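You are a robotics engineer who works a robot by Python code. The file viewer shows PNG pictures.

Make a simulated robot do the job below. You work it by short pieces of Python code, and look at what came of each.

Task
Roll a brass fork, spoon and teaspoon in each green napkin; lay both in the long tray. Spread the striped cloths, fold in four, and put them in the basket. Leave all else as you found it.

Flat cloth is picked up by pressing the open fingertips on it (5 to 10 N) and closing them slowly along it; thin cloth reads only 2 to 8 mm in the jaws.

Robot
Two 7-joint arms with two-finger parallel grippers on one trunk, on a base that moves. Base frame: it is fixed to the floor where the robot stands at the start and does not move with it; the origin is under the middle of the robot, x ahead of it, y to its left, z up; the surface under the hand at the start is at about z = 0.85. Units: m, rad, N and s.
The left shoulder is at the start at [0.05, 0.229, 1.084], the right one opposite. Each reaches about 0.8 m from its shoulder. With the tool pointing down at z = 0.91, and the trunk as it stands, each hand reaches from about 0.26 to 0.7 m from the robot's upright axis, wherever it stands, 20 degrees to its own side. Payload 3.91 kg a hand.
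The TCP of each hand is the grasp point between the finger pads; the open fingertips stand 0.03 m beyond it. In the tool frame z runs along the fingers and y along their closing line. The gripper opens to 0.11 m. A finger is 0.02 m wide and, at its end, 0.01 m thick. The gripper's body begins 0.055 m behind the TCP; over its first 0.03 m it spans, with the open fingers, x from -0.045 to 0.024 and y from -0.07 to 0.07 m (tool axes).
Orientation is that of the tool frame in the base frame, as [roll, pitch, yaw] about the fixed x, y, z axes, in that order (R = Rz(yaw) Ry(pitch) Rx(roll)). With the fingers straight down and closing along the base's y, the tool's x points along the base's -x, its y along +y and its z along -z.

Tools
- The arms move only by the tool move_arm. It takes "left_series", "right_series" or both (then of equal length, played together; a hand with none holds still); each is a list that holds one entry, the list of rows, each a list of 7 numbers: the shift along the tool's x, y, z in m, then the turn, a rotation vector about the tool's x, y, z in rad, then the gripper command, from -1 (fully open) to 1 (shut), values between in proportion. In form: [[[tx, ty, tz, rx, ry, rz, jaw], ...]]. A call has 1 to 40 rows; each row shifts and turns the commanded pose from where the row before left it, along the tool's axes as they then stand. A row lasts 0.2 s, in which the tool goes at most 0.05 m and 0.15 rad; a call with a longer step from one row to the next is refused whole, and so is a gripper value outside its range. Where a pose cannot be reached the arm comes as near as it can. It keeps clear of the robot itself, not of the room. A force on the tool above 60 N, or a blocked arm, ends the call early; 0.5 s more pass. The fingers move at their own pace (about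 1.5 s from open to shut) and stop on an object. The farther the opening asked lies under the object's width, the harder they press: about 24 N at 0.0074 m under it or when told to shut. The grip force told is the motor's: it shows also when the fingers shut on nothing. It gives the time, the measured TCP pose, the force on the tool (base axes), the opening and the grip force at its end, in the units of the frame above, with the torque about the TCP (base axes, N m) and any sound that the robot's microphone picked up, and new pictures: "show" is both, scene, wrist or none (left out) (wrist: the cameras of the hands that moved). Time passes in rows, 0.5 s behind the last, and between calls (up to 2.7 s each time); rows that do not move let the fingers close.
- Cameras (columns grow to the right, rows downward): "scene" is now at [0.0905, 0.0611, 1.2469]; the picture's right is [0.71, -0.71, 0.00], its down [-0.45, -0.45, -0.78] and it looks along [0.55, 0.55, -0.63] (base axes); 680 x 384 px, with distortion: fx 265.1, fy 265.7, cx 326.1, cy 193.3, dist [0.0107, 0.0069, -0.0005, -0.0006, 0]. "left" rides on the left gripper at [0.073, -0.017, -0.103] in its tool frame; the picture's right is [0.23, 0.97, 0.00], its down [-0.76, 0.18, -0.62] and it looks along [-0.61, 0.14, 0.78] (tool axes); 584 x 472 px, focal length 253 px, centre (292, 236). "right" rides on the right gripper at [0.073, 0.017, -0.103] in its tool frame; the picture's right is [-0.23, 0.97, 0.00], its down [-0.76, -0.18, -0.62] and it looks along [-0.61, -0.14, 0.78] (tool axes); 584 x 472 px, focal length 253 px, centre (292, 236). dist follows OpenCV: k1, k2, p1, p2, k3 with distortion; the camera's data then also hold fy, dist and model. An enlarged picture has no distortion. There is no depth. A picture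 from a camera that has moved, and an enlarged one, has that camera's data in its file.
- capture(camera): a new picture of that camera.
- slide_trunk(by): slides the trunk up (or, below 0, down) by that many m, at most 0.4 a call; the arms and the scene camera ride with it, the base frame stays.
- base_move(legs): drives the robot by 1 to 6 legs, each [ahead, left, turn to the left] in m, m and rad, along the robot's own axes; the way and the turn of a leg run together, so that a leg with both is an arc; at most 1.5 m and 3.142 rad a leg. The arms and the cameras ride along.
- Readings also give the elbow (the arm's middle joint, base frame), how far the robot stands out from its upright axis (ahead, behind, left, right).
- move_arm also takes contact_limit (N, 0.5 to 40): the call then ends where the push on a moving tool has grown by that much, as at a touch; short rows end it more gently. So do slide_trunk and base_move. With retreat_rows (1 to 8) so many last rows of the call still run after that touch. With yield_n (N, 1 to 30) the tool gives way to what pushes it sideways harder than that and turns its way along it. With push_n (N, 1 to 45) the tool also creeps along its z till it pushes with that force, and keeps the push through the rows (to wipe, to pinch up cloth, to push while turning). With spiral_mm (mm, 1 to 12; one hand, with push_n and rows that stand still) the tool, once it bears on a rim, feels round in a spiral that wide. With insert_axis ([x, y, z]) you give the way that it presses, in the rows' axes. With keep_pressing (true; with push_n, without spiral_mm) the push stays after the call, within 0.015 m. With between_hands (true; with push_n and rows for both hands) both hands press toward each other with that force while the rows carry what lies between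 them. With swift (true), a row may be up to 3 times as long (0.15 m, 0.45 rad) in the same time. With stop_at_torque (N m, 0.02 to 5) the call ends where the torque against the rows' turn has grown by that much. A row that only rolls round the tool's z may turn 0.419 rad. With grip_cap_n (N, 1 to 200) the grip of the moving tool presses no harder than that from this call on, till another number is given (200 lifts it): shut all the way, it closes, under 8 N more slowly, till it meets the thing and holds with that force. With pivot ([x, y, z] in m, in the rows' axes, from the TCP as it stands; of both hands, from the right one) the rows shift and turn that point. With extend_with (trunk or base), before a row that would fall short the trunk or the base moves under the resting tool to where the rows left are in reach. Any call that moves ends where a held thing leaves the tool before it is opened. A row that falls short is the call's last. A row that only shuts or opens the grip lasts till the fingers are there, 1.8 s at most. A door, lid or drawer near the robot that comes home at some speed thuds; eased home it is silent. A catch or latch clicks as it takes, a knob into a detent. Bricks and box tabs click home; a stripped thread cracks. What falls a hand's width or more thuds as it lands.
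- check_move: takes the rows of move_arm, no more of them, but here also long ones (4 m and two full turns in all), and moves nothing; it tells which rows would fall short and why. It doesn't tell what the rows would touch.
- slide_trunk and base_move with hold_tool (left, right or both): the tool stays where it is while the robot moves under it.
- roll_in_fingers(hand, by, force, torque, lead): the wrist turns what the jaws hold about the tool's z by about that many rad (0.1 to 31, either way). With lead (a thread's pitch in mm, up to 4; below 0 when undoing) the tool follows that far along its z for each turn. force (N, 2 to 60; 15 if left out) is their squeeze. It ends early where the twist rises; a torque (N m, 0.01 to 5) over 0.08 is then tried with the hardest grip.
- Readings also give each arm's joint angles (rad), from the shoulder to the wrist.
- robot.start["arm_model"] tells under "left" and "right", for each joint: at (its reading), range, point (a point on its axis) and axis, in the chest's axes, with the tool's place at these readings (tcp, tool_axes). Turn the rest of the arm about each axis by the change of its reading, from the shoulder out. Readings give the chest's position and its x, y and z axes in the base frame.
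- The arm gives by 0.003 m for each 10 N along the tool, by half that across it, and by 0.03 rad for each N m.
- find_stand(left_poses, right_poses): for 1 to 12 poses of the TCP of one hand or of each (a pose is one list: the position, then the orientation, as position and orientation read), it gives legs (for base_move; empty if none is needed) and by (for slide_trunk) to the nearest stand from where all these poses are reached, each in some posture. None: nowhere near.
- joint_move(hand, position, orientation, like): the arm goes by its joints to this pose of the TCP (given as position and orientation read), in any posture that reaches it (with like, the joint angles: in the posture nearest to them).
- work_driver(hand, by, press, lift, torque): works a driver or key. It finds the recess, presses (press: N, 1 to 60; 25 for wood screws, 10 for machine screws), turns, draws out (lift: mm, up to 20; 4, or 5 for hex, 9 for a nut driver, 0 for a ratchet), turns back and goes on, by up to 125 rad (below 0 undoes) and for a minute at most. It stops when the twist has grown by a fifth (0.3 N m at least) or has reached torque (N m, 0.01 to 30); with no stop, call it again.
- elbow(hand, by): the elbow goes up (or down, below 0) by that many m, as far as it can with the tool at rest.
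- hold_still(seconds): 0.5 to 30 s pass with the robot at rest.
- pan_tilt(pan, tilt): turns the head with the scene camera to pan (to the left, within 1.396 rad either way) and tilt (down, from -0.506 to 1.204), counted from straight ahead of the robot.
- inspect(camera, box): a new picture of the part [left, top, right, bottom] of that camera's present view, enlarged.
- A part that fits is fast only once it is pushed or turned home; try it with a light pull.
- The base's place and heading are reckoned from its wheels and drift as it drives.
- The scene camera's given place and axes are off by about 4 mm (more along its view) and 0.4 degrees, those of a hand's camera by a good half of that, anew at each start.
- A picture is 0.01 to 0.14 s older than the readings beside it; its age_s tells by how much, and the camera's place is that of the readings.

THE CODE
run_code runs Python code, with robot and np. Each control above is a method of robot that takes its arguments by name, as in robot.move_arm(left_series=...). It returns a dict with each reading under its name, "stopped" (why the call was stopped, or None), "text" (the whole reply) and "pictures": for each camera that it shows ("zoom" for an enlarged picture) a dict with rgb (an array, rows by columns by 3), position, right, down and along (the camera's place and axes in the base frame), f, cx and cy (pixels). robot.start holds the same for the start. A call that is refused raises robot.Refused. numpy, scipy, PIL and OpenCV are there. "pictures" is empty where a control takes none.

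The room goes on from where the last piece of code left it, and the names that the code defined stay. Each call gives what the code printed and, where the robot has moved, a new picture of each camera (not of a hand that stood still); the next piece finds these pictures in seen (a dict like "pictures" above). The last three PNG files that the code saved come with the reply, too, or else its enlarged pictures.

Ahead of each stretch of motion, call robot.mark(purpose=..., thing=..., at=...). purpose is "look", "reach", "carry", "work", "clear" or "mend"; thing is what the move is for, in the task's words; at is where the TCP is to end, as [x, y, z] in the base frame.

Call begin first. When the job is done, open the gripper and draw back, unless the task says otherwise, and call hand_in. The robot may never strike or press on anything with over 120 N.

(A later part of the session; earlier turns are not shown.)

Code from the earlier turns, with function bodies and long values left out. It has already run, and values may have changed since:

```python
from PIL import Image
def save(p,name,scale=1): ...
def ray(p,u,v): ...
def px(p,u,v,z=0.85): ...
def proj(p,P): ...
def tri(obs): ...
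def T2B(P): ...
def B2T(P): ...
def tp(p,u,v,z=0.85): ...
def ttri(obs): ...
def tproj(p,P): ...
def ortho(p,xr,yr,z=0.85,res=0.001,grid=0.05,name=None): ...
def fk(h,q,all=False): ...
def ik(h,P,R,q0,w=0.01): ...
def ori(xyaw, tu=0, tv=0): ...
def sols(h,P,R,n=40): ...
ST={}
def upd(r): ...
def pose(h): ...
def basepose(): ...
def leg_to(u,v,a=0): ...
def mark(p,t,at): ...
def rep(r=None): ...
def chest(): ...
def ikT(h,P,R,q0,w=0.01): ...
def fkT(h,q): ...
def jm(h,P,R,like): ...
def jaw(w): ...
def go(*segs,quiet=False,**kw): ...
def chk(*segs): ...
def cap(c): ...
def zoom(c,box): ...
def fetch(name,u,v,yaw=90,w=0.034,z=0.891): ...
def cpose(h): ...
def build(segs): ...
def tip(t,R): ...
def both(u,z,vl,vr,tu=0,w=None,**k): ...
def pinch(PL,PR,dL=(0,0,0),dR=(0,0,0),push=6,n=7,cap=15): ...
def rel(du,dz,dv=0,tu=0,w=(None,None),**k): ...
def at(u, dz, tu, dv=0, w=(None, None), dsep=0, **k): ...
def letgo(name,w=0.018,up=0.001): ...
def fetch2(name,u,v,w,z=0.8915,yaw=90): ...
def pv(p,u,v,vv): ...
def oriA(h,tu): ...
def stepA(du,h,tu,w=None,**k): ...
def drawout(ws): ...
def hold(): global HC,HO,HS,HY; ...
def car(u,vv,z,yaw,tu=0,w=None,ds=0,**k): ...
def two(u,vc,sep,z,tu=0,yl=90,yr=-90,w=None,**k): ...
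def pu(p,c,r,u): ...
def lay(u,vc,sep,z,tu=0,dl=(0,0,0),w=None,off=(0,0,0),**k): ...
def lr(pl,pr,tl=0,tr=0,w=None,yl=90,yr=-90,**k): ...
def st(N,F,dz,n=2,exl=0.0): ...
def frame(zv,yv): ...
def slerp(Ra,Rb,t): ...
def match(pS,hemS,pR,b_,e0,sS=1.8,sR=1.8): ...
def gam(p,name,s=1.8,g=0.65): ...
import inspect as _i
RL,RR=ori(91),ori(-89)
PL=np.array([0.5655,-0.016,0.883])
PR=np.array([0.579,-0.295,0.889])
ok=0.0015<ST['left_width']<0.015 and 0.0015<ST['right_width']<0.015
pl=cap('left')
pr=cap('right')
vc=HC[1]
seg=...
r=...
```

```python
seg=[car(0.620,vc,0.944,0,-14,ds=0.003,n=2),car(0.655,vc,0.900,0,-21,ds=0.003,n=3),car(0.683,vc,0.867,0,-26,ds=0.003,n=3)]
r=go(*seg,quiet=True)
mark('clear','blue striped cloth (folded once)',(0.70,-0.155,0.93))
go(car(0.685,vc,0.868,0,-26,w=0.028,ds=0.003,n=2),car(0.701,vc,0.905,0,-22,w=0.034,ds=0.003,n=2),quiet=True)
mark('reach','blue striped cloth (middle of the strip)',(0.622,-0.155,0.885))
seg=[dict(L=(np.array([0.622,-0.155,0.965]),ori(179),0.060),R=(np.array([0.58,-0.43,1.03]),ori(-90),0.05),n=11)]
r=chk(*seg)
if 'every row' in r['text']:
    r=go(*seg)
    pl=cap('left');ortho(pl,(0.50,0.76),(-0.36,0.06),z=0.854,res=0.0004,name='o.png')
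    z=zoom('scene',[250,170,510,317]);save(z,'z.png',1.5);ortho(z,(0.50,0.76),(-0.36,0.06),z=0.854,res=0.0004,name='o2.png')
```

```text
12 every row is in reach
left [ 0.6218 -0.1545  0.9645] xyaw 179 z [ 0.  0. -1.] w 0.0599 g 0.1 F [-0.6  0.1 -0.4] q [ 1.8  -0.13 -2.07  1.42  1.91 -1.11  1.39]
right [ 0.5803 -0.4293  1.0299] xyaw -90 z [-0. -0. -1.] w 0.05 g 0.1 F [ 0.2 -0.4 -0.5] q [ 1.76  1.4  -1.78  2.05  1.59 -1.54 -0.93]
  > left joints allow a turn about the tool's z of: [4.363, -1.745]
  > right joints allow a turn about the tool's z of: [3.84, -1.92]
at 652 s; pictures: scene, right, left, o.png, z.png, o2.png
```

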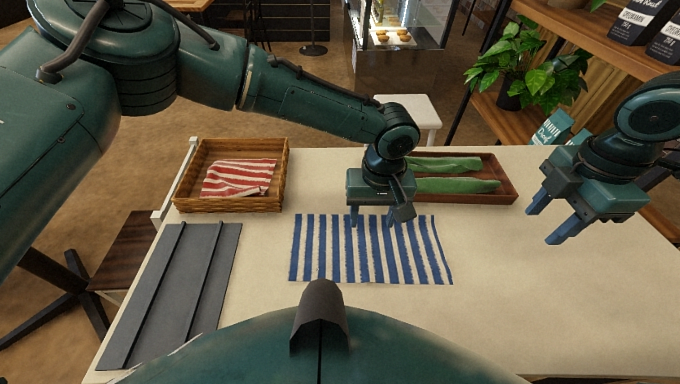

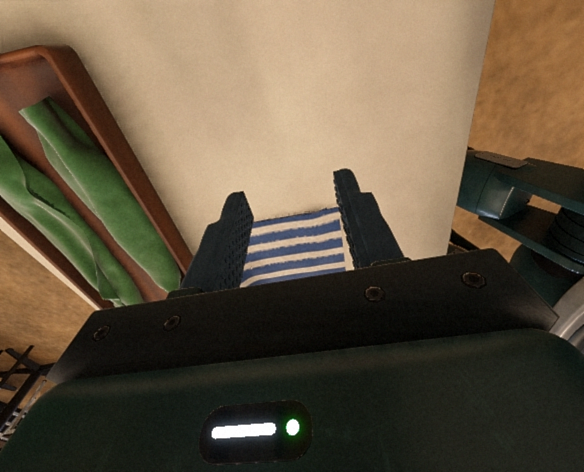

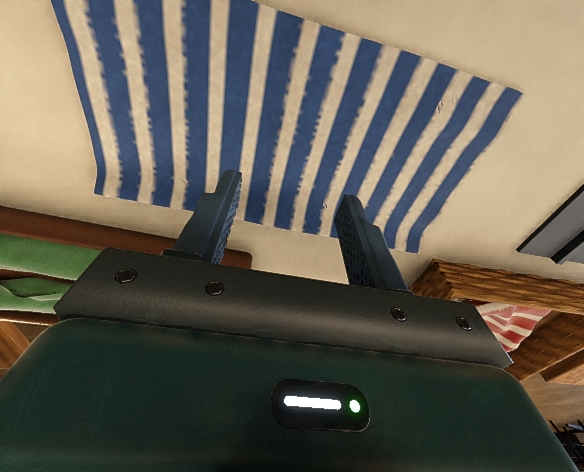

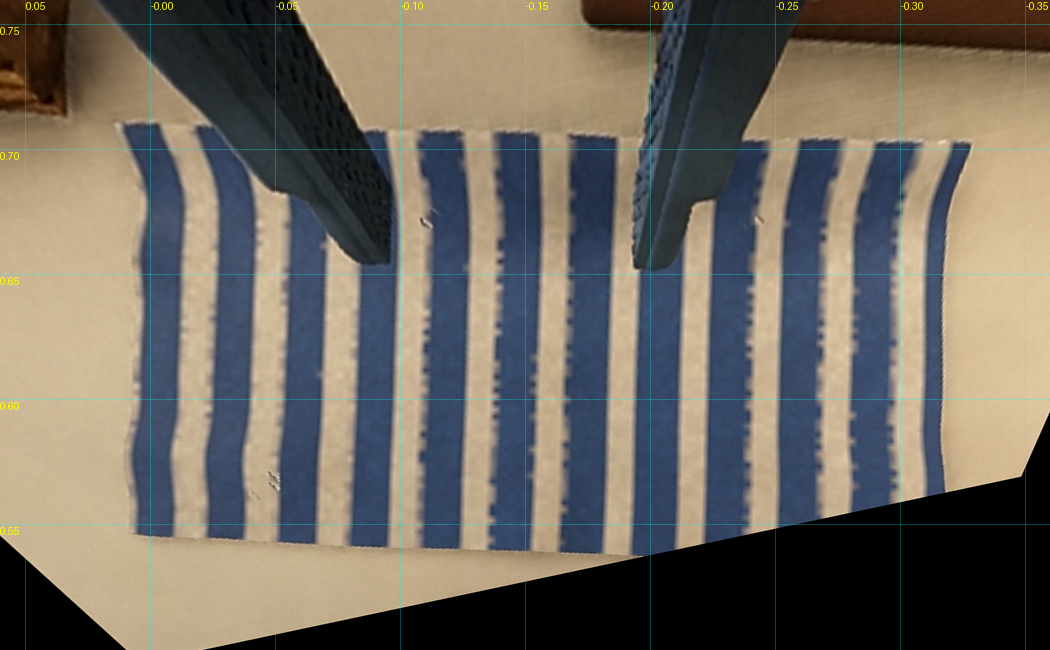

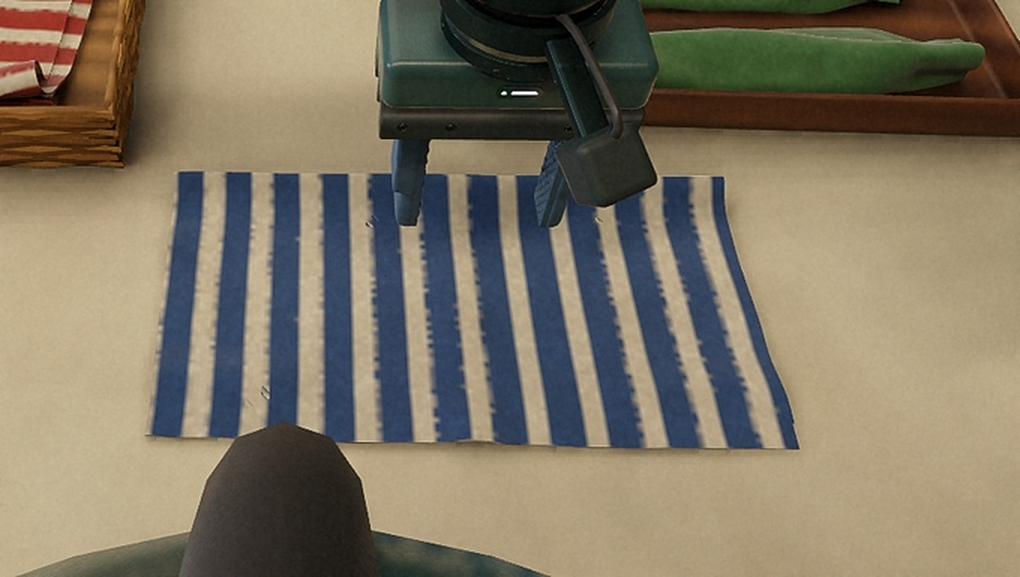

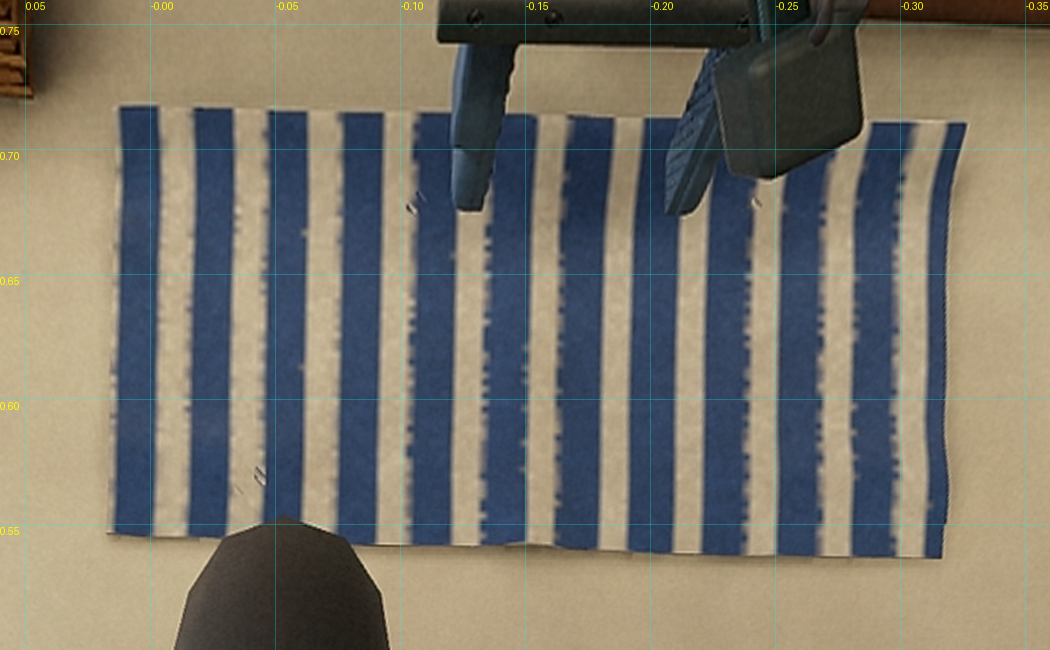

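```python
R2=ori(178.5);P=np.array([0.622,-0.154,0.885])
go(dict(L=(P+[0,0,0.02],R2,0.058),n=3),dict(L=(P,),n=2),quiet=True)
pl=cap('left');z=zoom('left',[190,110,390,270]);gam(z,'l.png',1.5,0.85)
ortho(z,(0.57,0.66),(-0.21,-0.10),z=0.853,res=0.00015,name='o.png');print(pose('left')[0],ST['left_width'])
zs=zoom('scene',[330,225,410,275]);gam(zs,'z.png',1.5,0.85)
```

```text
[ 0.6214 -0.1542  0.8849] 0.057
at 654 s; pictures: scene, left, l.png, o.png, z.png
```

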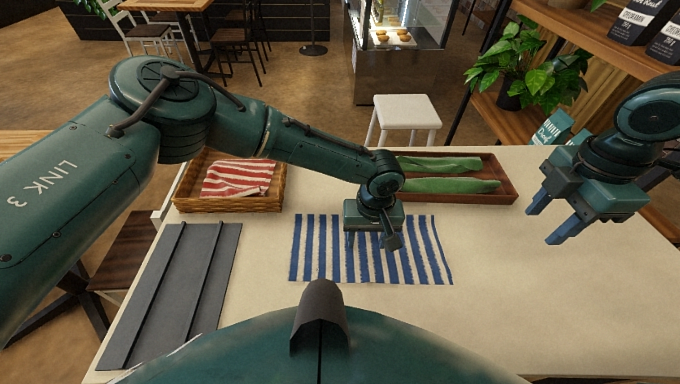

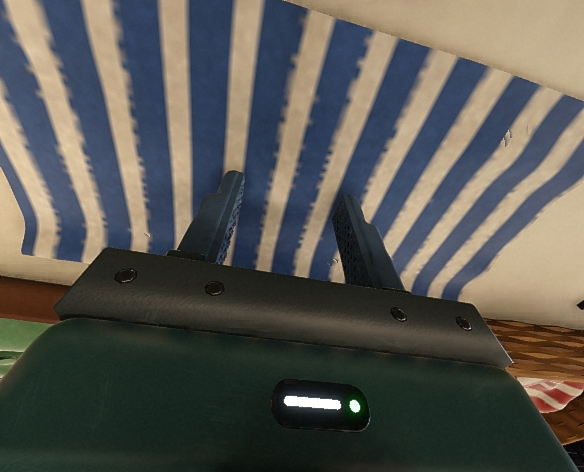

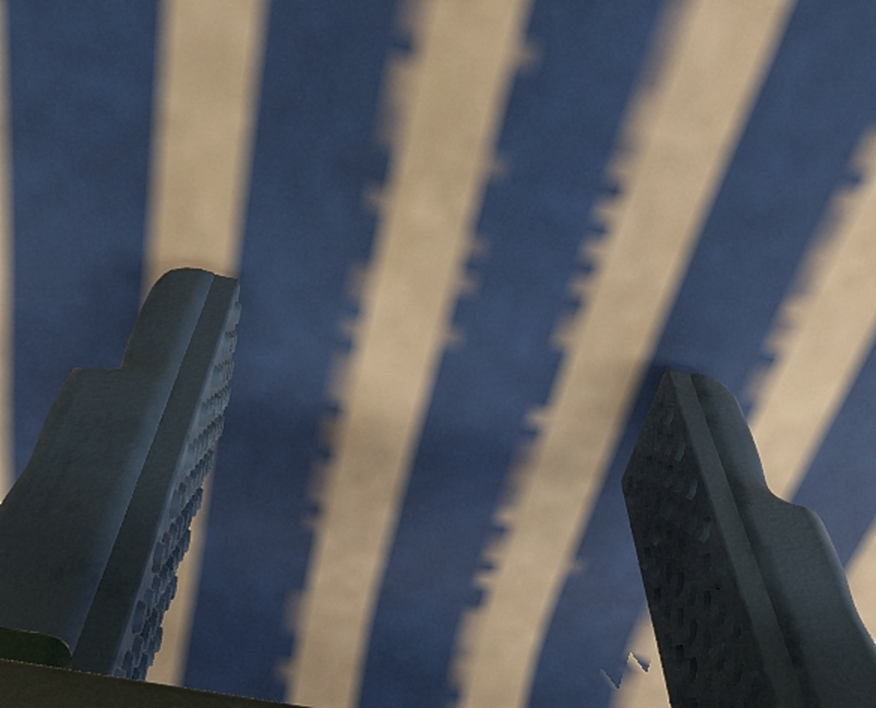

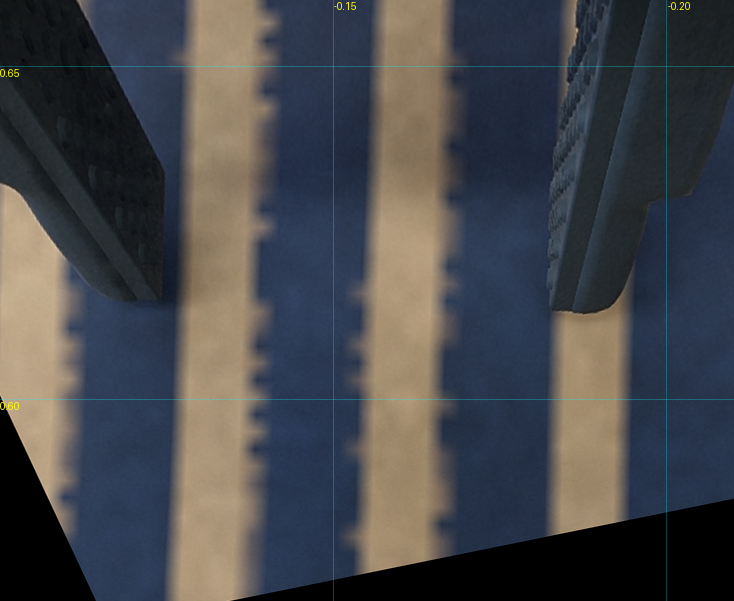

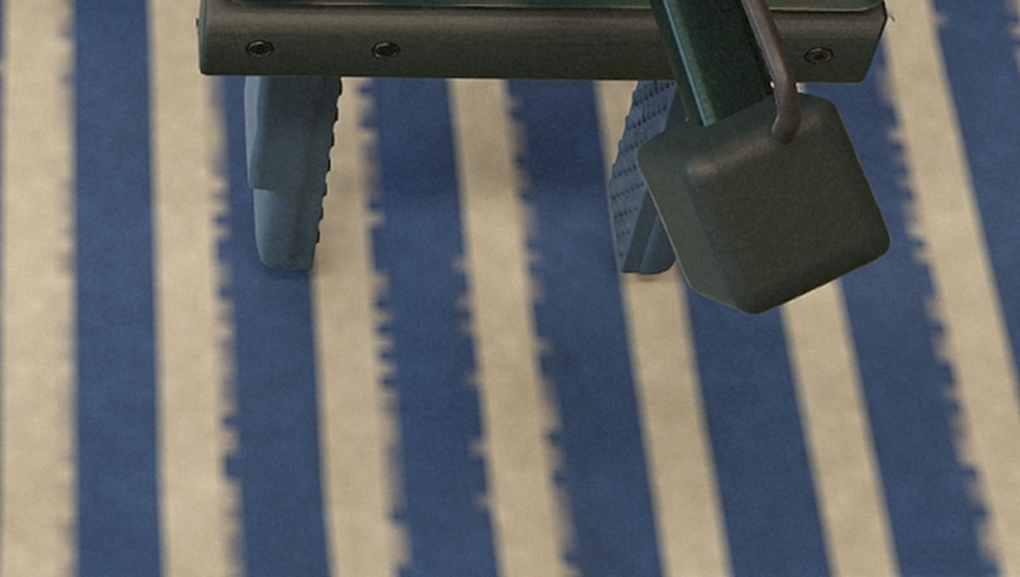

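```python
go(dict(L=(None,),n=4),push_n=8,quiet=True)
a,_=cpose('left')
r=go(dict(L=(a,None,0.0),n=15,ramp=True),dict(L=(None,),n=2),push_n=8,grip_cap_n=22)
gam(cap('left'),'l.png',1.5,0.8)
z=zoom('scene',[330,235,420,295]);gam(z,'z.png',1.5,0.8)
```

```text
left [ 0.622  -0.155   0.8785] xyaw 179 z [ 0.   -0.01 -1.  ] w 0.0041 g 23.7 F [-0.5 -0.7  9.3] q [ 1.59 -0.16 -2.12  1.31  1.74 -1.04  1.4 ]
right [ 0.5796 -0.4291  1.0299] xyaw -90 z [-0. -0. -1.] w 0.05 g 0.0 F [-0.4 -0.  -0.6] q [ 1.76  1.4  -1.78  2.04  1.59 -1.54 -0.93]
  > left joints allow a turn about the tool's z of: [4.363, -1.571]
at 662 s; pictures: scene, left, l.png, z.png
```

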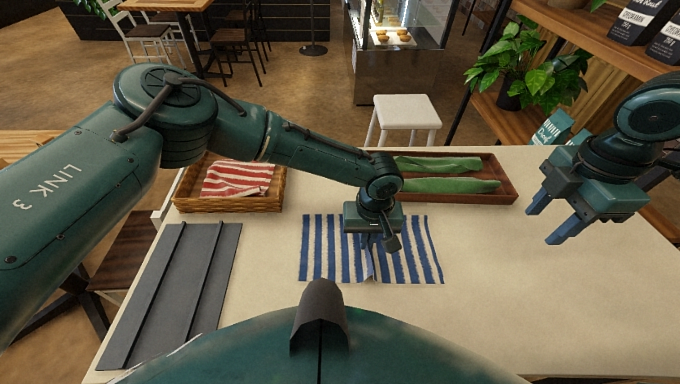

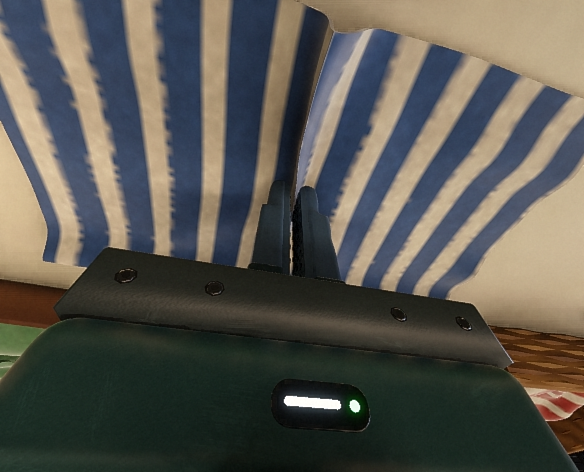

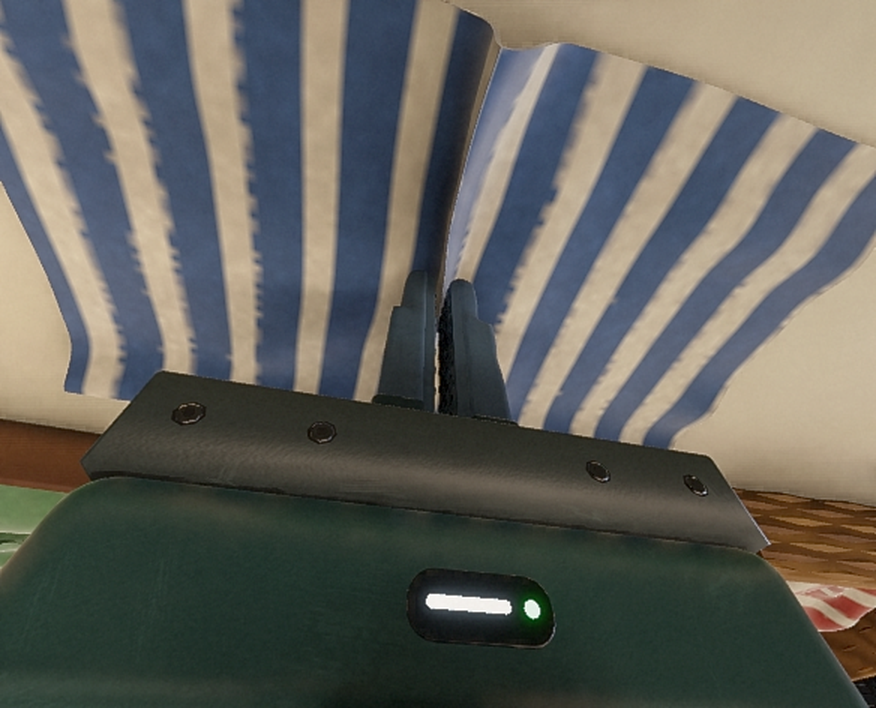

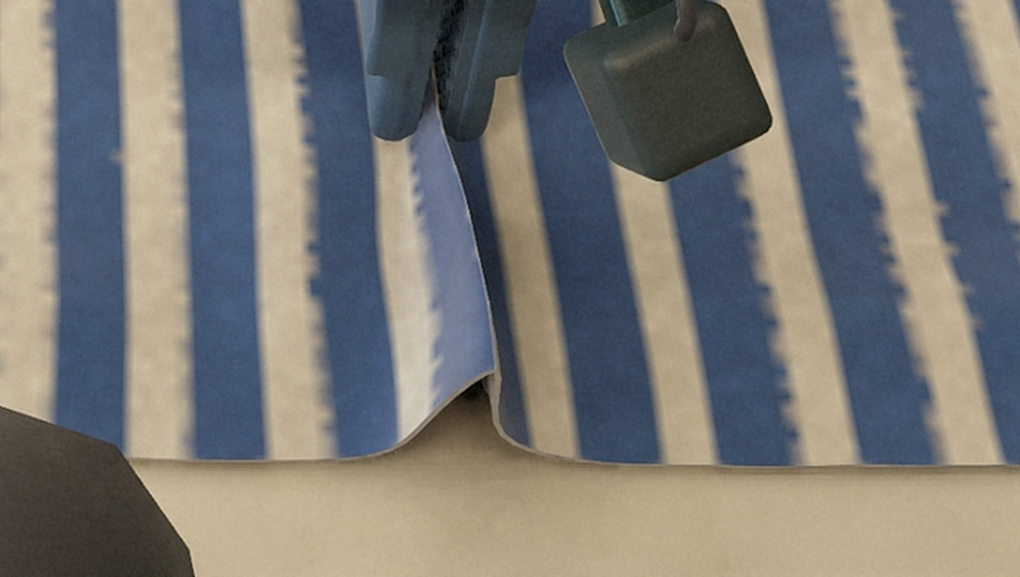

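```python
mark('work','blue striped cloth (second fold)',(0.64,-0.145,1.05))
a,_=cpose('left')
r=go(dict(L=(a+[0,0,0.008],None,0.0),n=1),dict(L=(a+[0,0,0.055],None,0.0),n=4))
gam(cap('left'),'l.png',1.5,0.8)
z=zoom('scene',[300,205,450,300]);gam(z,'z.png',1.5,0.7)
```

```text
left [ 0.6219 -0.1544  0.93  ] xyaw 179 z [ 0. -0. -1.] w 0.0041 g 23.8 F [-0.  -0.3 -0.4] q [ 1.68 -0.12 -2.04  1.39  1.78 -1.12  1.41]
right [ 0.5798 -0.4293  1.0296] xyaw -90 z [-0.01 -0.   -1.  ] w 0.05 g 0.1 F [-0.3  0.2 -0.4] q [ 1.76  1.4  -1.78  2.04  1.59 -1.54 -0.93]
  > left joints allow a turn about the tool's z of: [4.363, -1.745]
at 664 s; pictures: scene, left, l.png, z.png
```

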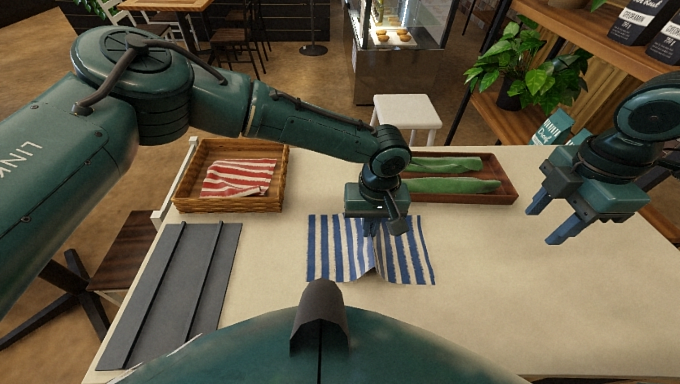

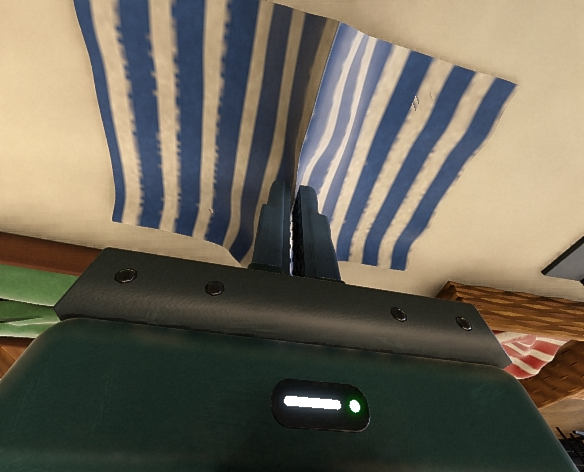

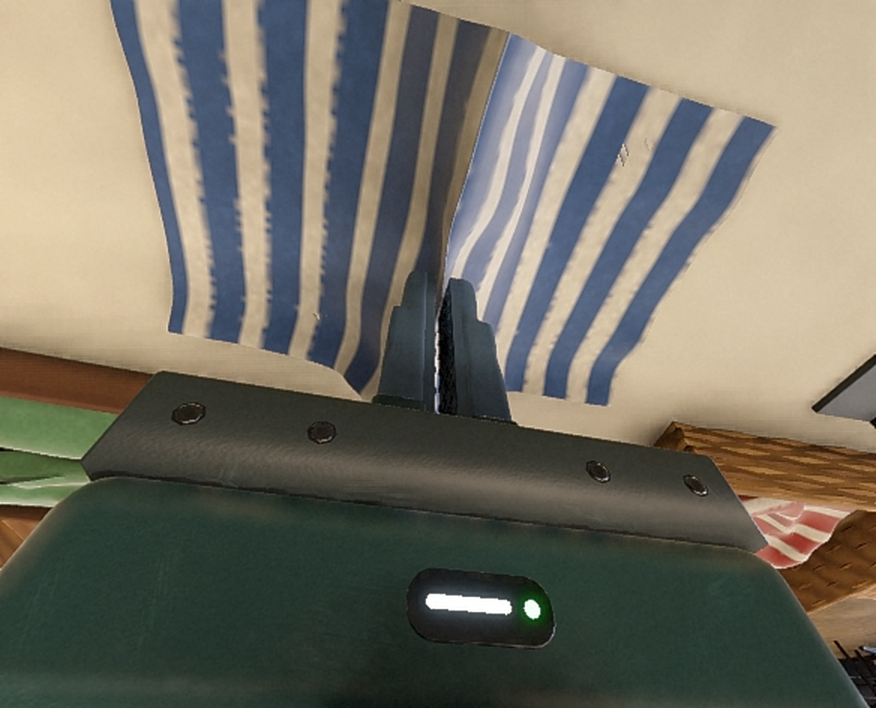

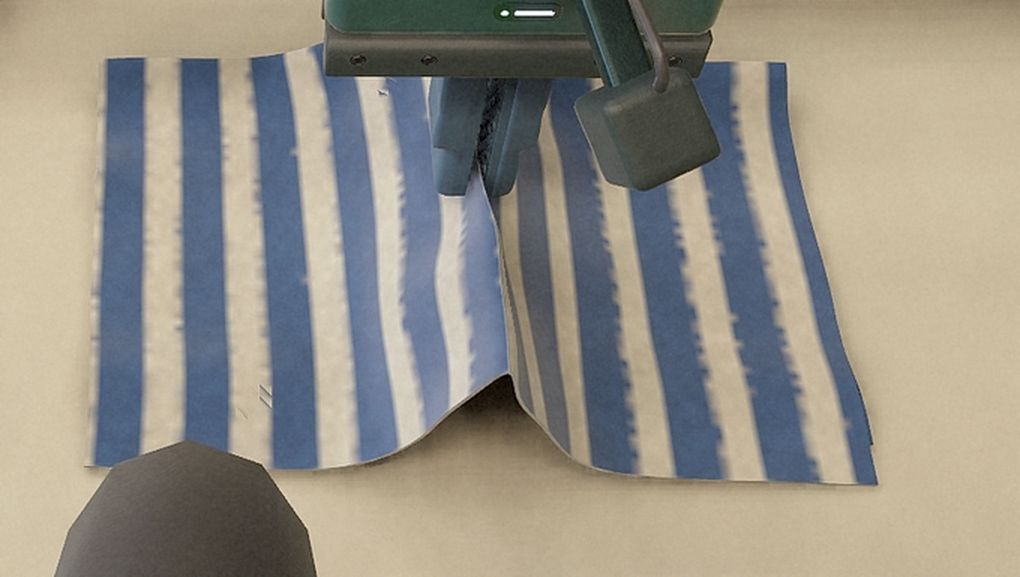

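```python
def lt(p,tu=0,tv=0,w=None,yaw=180,**k):
    R=ori(yaw,tu,tv);return dict(L=(tip(p,R),R,w),**k)
seg=[lt((0.625,-0.152,0.985),yaw=178.5,n=4),lt((0.650,-0.125,1.055),1,yaw=179,n=4)]
seg2=[lt((0.76,0.04,1.088),4,n=7),lt((0.845,0.225,1.085),7,n=7),lt((0.848,0.252,1.060),7,n=3)]
lay2=[lt((0.848,0.250,1.032),7,0,n=2),lt((0.848,0.222,1.008),7,3,n=3),lt((0.848,0.185,0.975),7,8,n=3),lt((0.848,0.135,0.920),7,14,n=3),lt((0.848,0.105,0.888),7,18,n=3)]
r=chk(*(seg+seg2+lay2))
if 'every row' in r['text']:
    r=go(*seg)
    gam(cap('left'),'l.png',1.5,0.8)
    z=zoom('scene',[280,130,460,260]);gam(z,'z.png',1.4,0.8)
    zb=zoom('scene',[160,125,310,220]);gam(zb,'z2.png',1.4,0.85)
```

```text
39 every row is in reach
left [ 0.6501 -0.1253  1.0852] xyaw 179 z [ 0.01  0.   -1.  ] w 0.0041 g 24.5 F [-0.3 -0.1 -0.4] q [ 1.94  0.02 -1.86  1.41  1.97 -1.37  1.29]
right [ 0.5798 -0.4292  1.0296] xyaw -90 z [-0.01 -0.   -1.  ] w 0.05 g 0.0 F [-0.  -0.1 -0.4] q [ 1.76  1.4  -1.78  2.04  1.59 -1.54 -0.93]
  > left joints allow a turn about the tool's z of: [4.363, -2.094]
at 667 s; pictures: scene, left, l.png, z.png, z2.png
```

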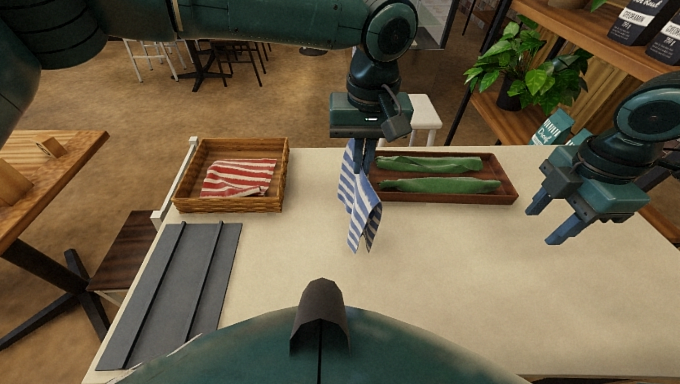

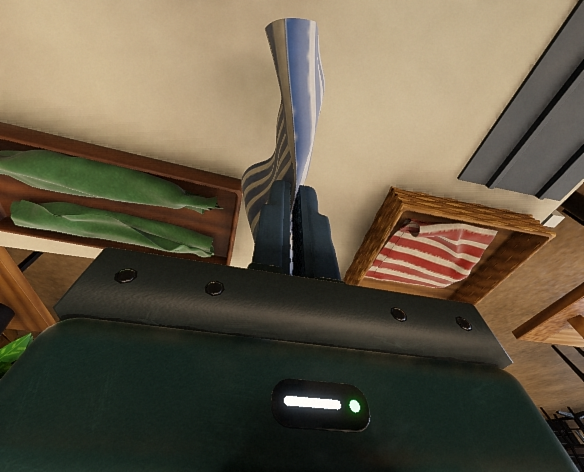

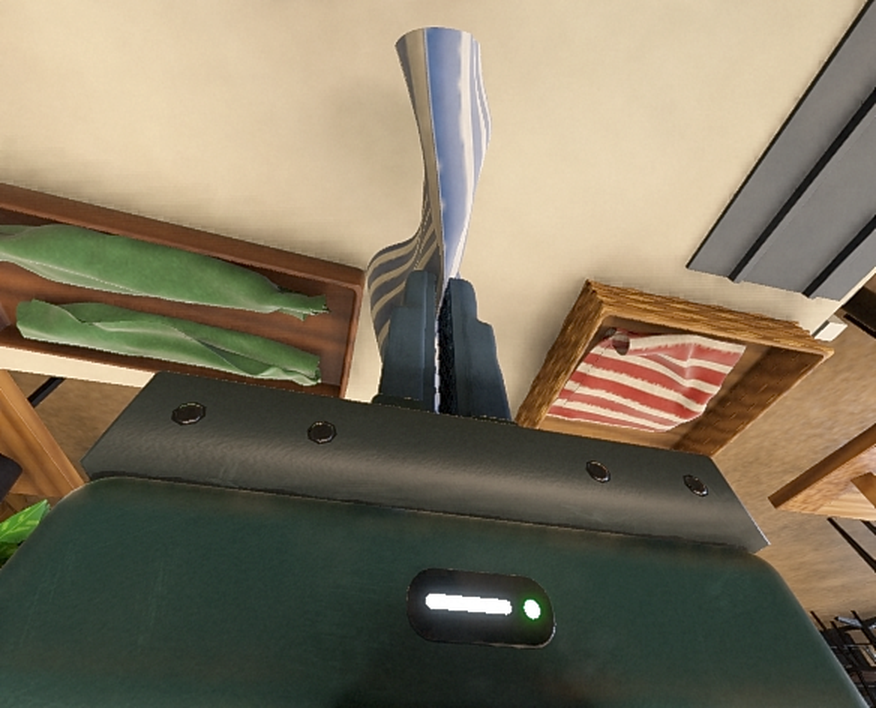

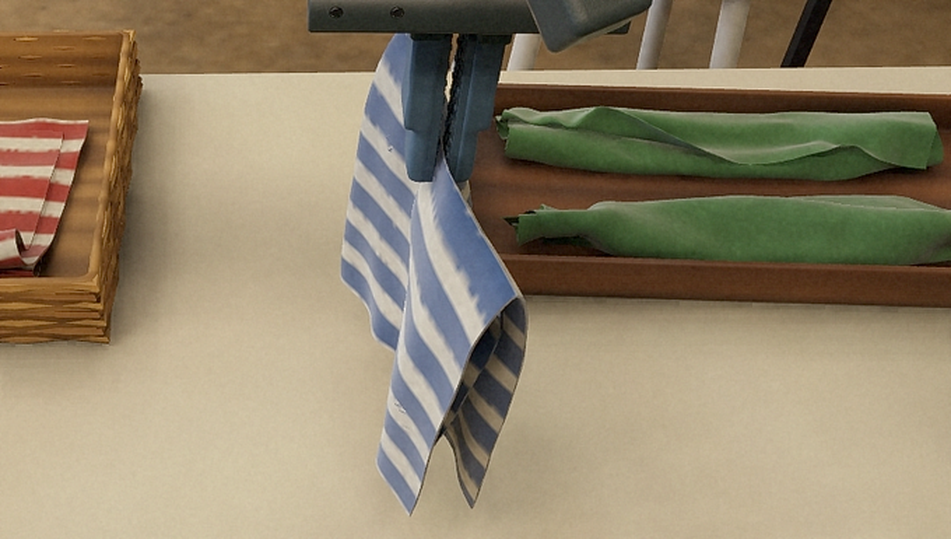

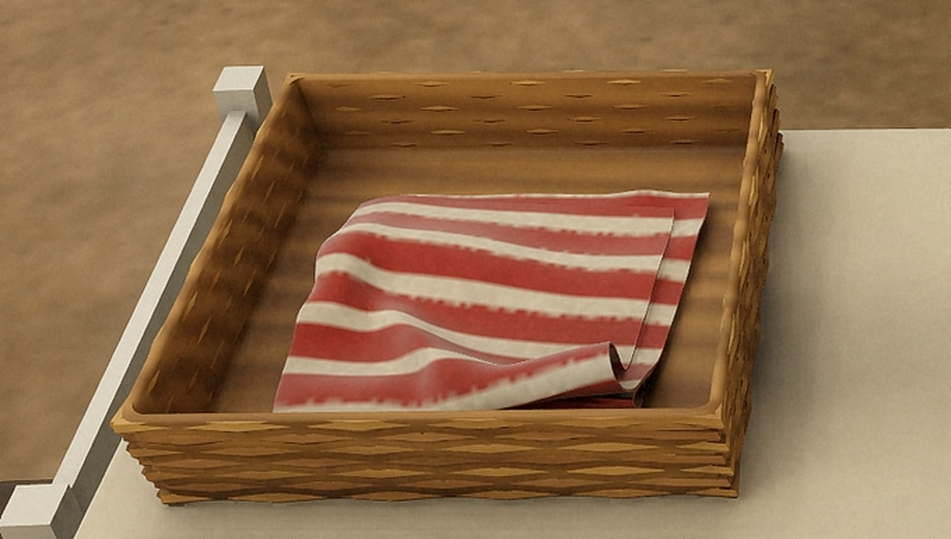

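```python
p=cap('scene');pl=cap('left')
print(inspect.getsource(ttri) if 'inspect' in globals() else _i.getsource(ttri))
T,Rr_=pose('left');T=T+0.03*Rr_[:,2];print('tips',T)
C=B2T(p['position']);print('cam',C)
for nm,(c,r_),d in [('near corner L',(354,252),0.166),('near corner R',(367,251),0.166),('near apex',(381,203),0.085)]:
    a=tp(p,c,r_,0.85);dv=(a-C)/np.linalg.norm(a-C);b=dv@(T-C);disc=b*b-((T-C)@(T-C)-d*d)
    print(nm,[C+dv*(b+s*np.sqrt(max(disc,0))) for s in (-1,1)])
ortho(zb,(0.72,0.99),(0.02,0.32),z=0.862,res=0.0004,name='o.png')
```

```text
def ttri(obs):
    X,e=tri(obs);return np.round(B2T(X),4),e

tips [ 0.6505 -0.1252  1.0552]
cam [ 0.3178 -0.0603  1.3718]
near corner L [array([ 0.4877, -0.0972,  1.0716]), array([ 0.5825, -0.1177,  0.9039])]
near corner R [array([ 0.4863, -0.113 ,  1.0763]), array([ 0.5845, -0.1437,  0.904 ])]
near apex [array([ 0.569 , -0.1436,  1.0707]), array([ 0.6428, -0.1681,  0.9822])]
at 668 s; pictures: o.png
```

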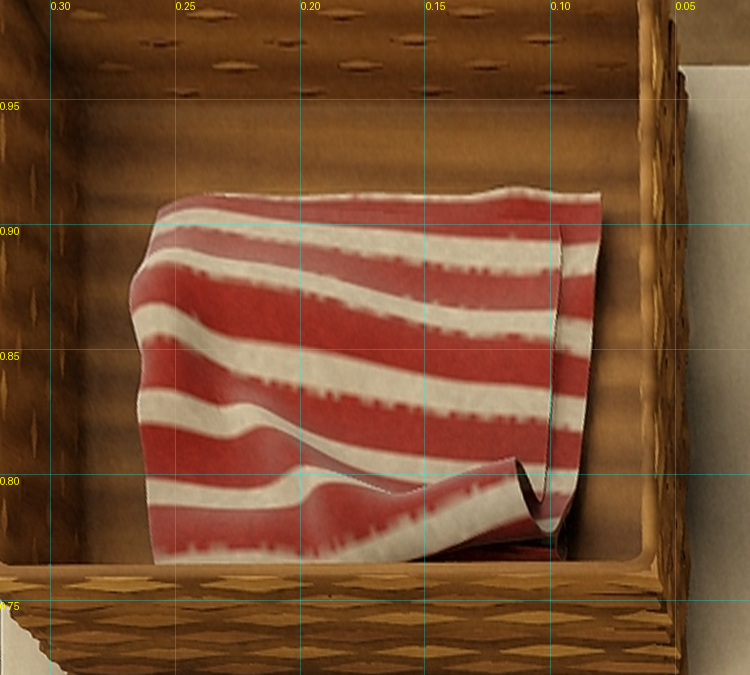

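```python
def plan(tu,U=0.855):
    s2=[lt((0.75,0.03,1.085),tu/2,n=6),lt((U-0.005,0.205,1.083),tu,n=7),lt((U,0.250,1.068),tu,n=3),lt((U,0.258,1.045),tu,n=3)]
    l1=[lt((U,0.240,1.022),tu,2,n=2),lt((U,0.210,1.002),tu,5,n=3)]
    l2=[lt((U,0.175,0.965),tu,9,n=3),lt((U,0.132,0.917),tu,15,n=3),lt((U,0.106,0.890),tu,20,n=3)]
    return s2,l1,l2
for tu in (0,2,4,6,8):
    s2,l1,l2=plan(tu);r=chk(*(s2+l1+l2))
    if 'every row' in r['text']: break
print('tu',tu);TU=tu
if 'every row' in r['text']:
    mark('carry','blue striped cloth (into the basket)',(0.855,0.10,0.92))
    r=go(*(s2+l1))
    gam(cap('left'),'l.png',1.5,0.8)
    zb=zoom('scene',[160,100,330,220]);gam(zb,'z2.png',1.4,0.85)
```

```text
33 left hand would fall short: row 31, 32, 33 (row 31: the arm is stretched; short by 0.004 m and 0.0 rad; the last pose is in reach with the trunk moved by -0.1 m; with extend_with the robot looks for a place from which the rows are in reach)
33 left hand would fall short: row 33 (row 33: the arm is stretched; short by 0.007 m and 0.017 rad; the last pose is in reach with the trunk moved by -0.05 m; with extend_with the robot looks for a place from which the rows are in reach)
33 every row is in reach
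tu 4
left [0.8534 0.2068 1.0308] xyaw 179 z [ 0.07  0.08 -0.99] w 0.0041 g 24.5 F [-0.1 -0.1  0.1] q [ 1.72  0.4  -1.98  0.78  1.81 -1.39  0.34]
right [ 0.5798 -0.4293  1.0295] xyaw -90 z [-0.01 -0.   -1.  ] w 0.05 g 0.0 F [-0.2 -0.3 -0.2] q [ 1.76  1.4  -1.78  2.04  1.59 -1.54 -0.93]
  > left joints allow a turn about the tool's z of: [3.316, -2.618]
at 674 s; pictures: scene, left, l.png, z2.png
```

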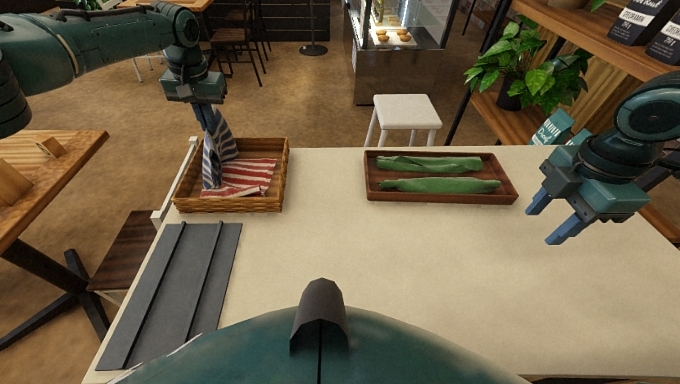

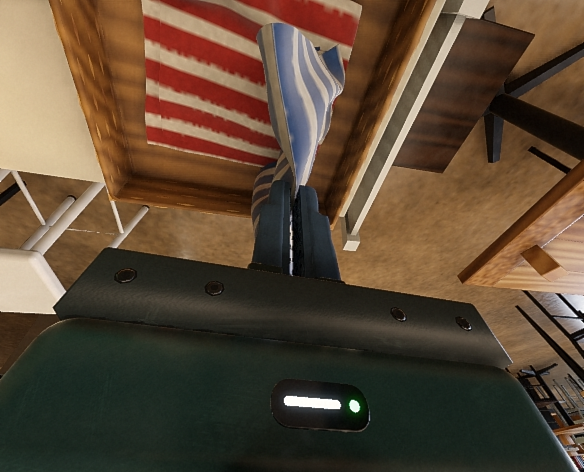

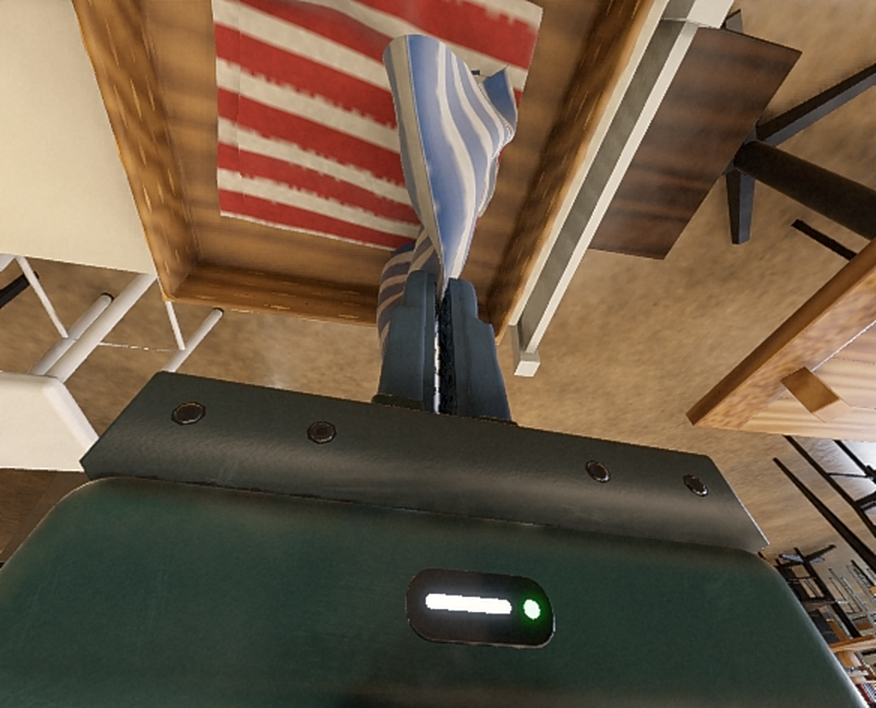

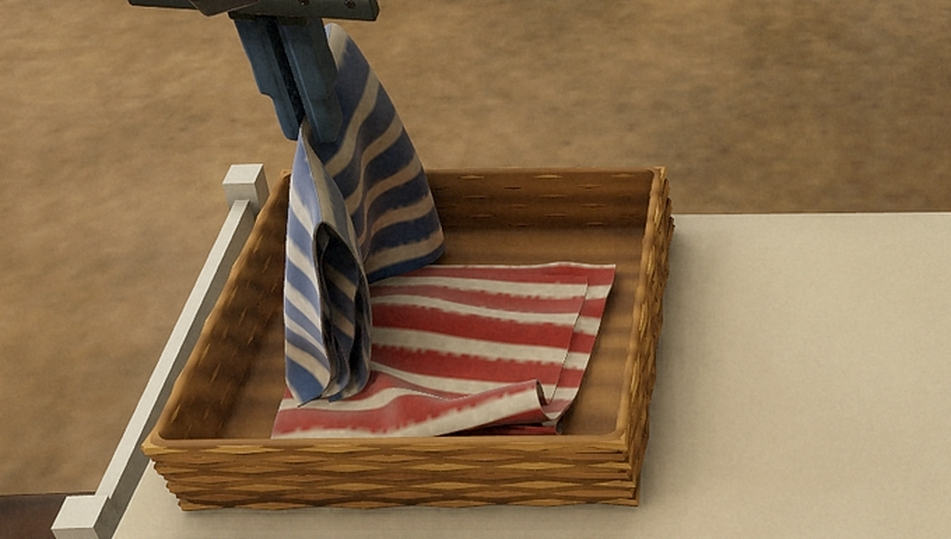

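```python
z=zoom('scene',[190,135,270,200]);gam(z,'z.png',1.6,0.6)
z2=zoom('left',[210,0,380,260]);gam(z2,'z2.png',1.6,0.65)
p=cap('scene');pl=cap('left')
```

```text
at 674 s; pictures: z.png, z2.png
```

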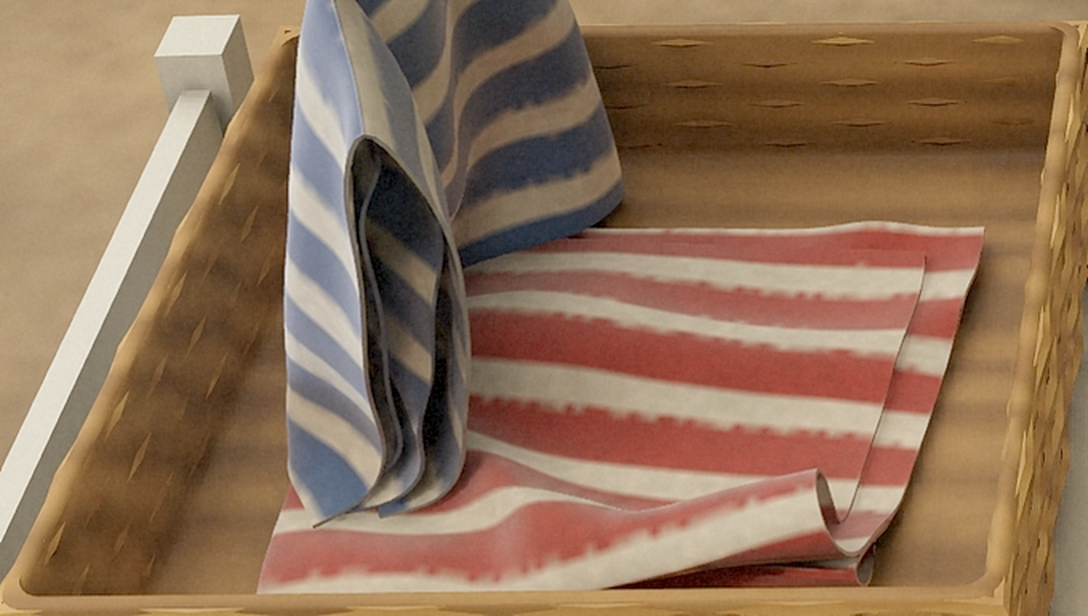

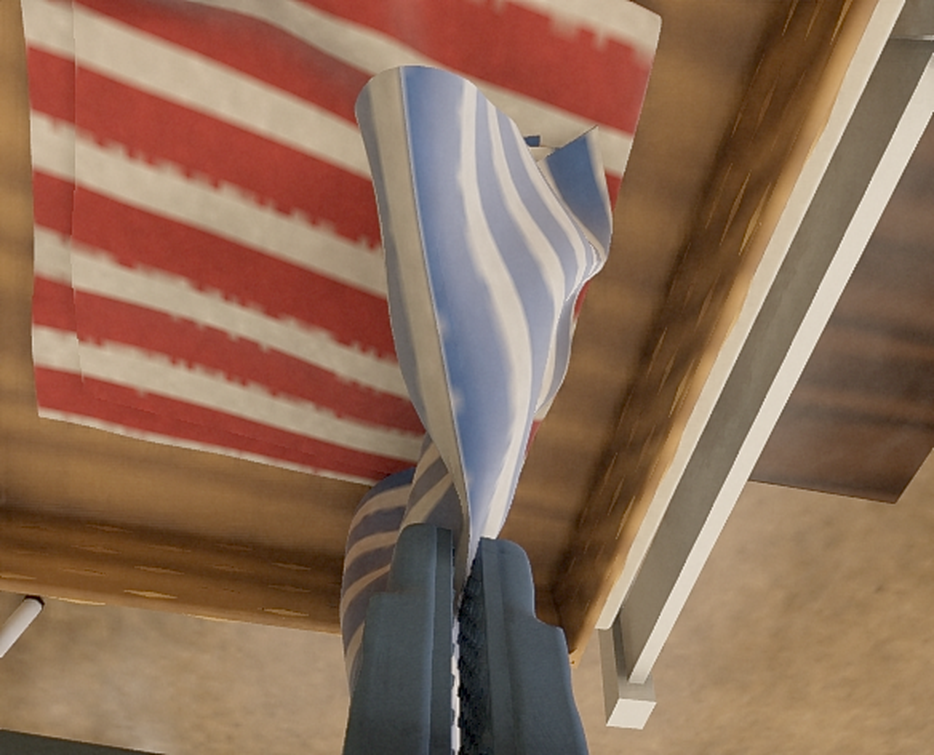

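```python
s=1.6
print(ttri([(z,620/s,203/s),(z2,372/s,488/s)]))
print(ttri([(z,314/s,526/s),(z2,598/s,126/s)]))
print(ttri([(z,380/s,517/s),(z2,540/s,136/s)]))
print(ttri([(z,360/s,136/s),(z2,402/s,67/s)]))
print(ttri([(z,984/s,228/s),(z2,39/s,417/s)]))
for zz in (0.857,0.865,0.875): print(zz,tp(z,620/s,203/s,zz),tp(z,464/s,266/s,zz),tp(z2,372/s,488/s,zz))
```

```text
(array([0.9171, 0.1949, 0.8656]), [array([-6.6,  4.3]), array([-5.4,  2.9])])
(array([0.7886, 0.2472, 0.8625]), [array([ 4. , -0.6]), array([ 3.5, -0.7])])
(array([0.7947, 0.2317, 0.8595]), [array([ 3.8, -0.8]), array([ 3.4, -0.9])])
(array([0.7795, 0.1863, 1.0049]), [array([ 4.3, -1.3]), array([ 7.2, -2.8])])
(array([0.9103, 0.0791, 0.8635]), [array([ 0.2, -0.2]), array([ 0.1, -0.1])])
0.857 [0.9306 0.1966 0.857 ] [0.9012 0.238  0.857 ] [0.9192 0.1984 0.857 ]
0.865 [0.921  0.1926 0.865 ] [0.8922 0.2334 0.865 ] [0.9148 0.198  0.865 ]
0.875 [0.9091 0.1876 0.875 ] [0.8808 0.2276 0.875 ] [0.9094 0.1974 0.875 ]
at 674 s; pictures: none, as the robot has not moved
```

```python
seg=[lt((0.855,0.222,1.004),TU,12,yaw=200,n=4),lt((0.855,0.218,0.993),TU,13,yaw=198,n=2)]
r=chk(*seg)
if 'every row' in r['text']:
    r=go(*seg)
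    z=zoom('scene',[190,135,270,200]);gam(z,'z.png',1.6,0.6)
    z2=zoom('left',[190,0,400,280]);gam(z2,'z2.png',1.6,0.65)
```

```text
6 every row is in reach
left [0.8531 0.2114 1.0221] xyaw -163 z [ 0.07  0.22 -0.97] w 0.0041 g 23.6 F [-0.4 -0.3 -0.1] q [ 1.73  0.35 -2.07  0.78  1.76 -1.39  0.72]
right [ 0.5798 -0.4292  1.0295] xyaw -90 z [-0.01 -0.   -1.  ] w 0.05 g 0.1 F [-0.2 -0.2 -0.6] q [ 1.76  1.4  -1.78  2.04  1.59 -1.54 -0.93]
  > left joints allow a turn about the tool's z of: [3.665, -2.269]
at 676 s; pictures: scene, left, z.png, z2.png
```

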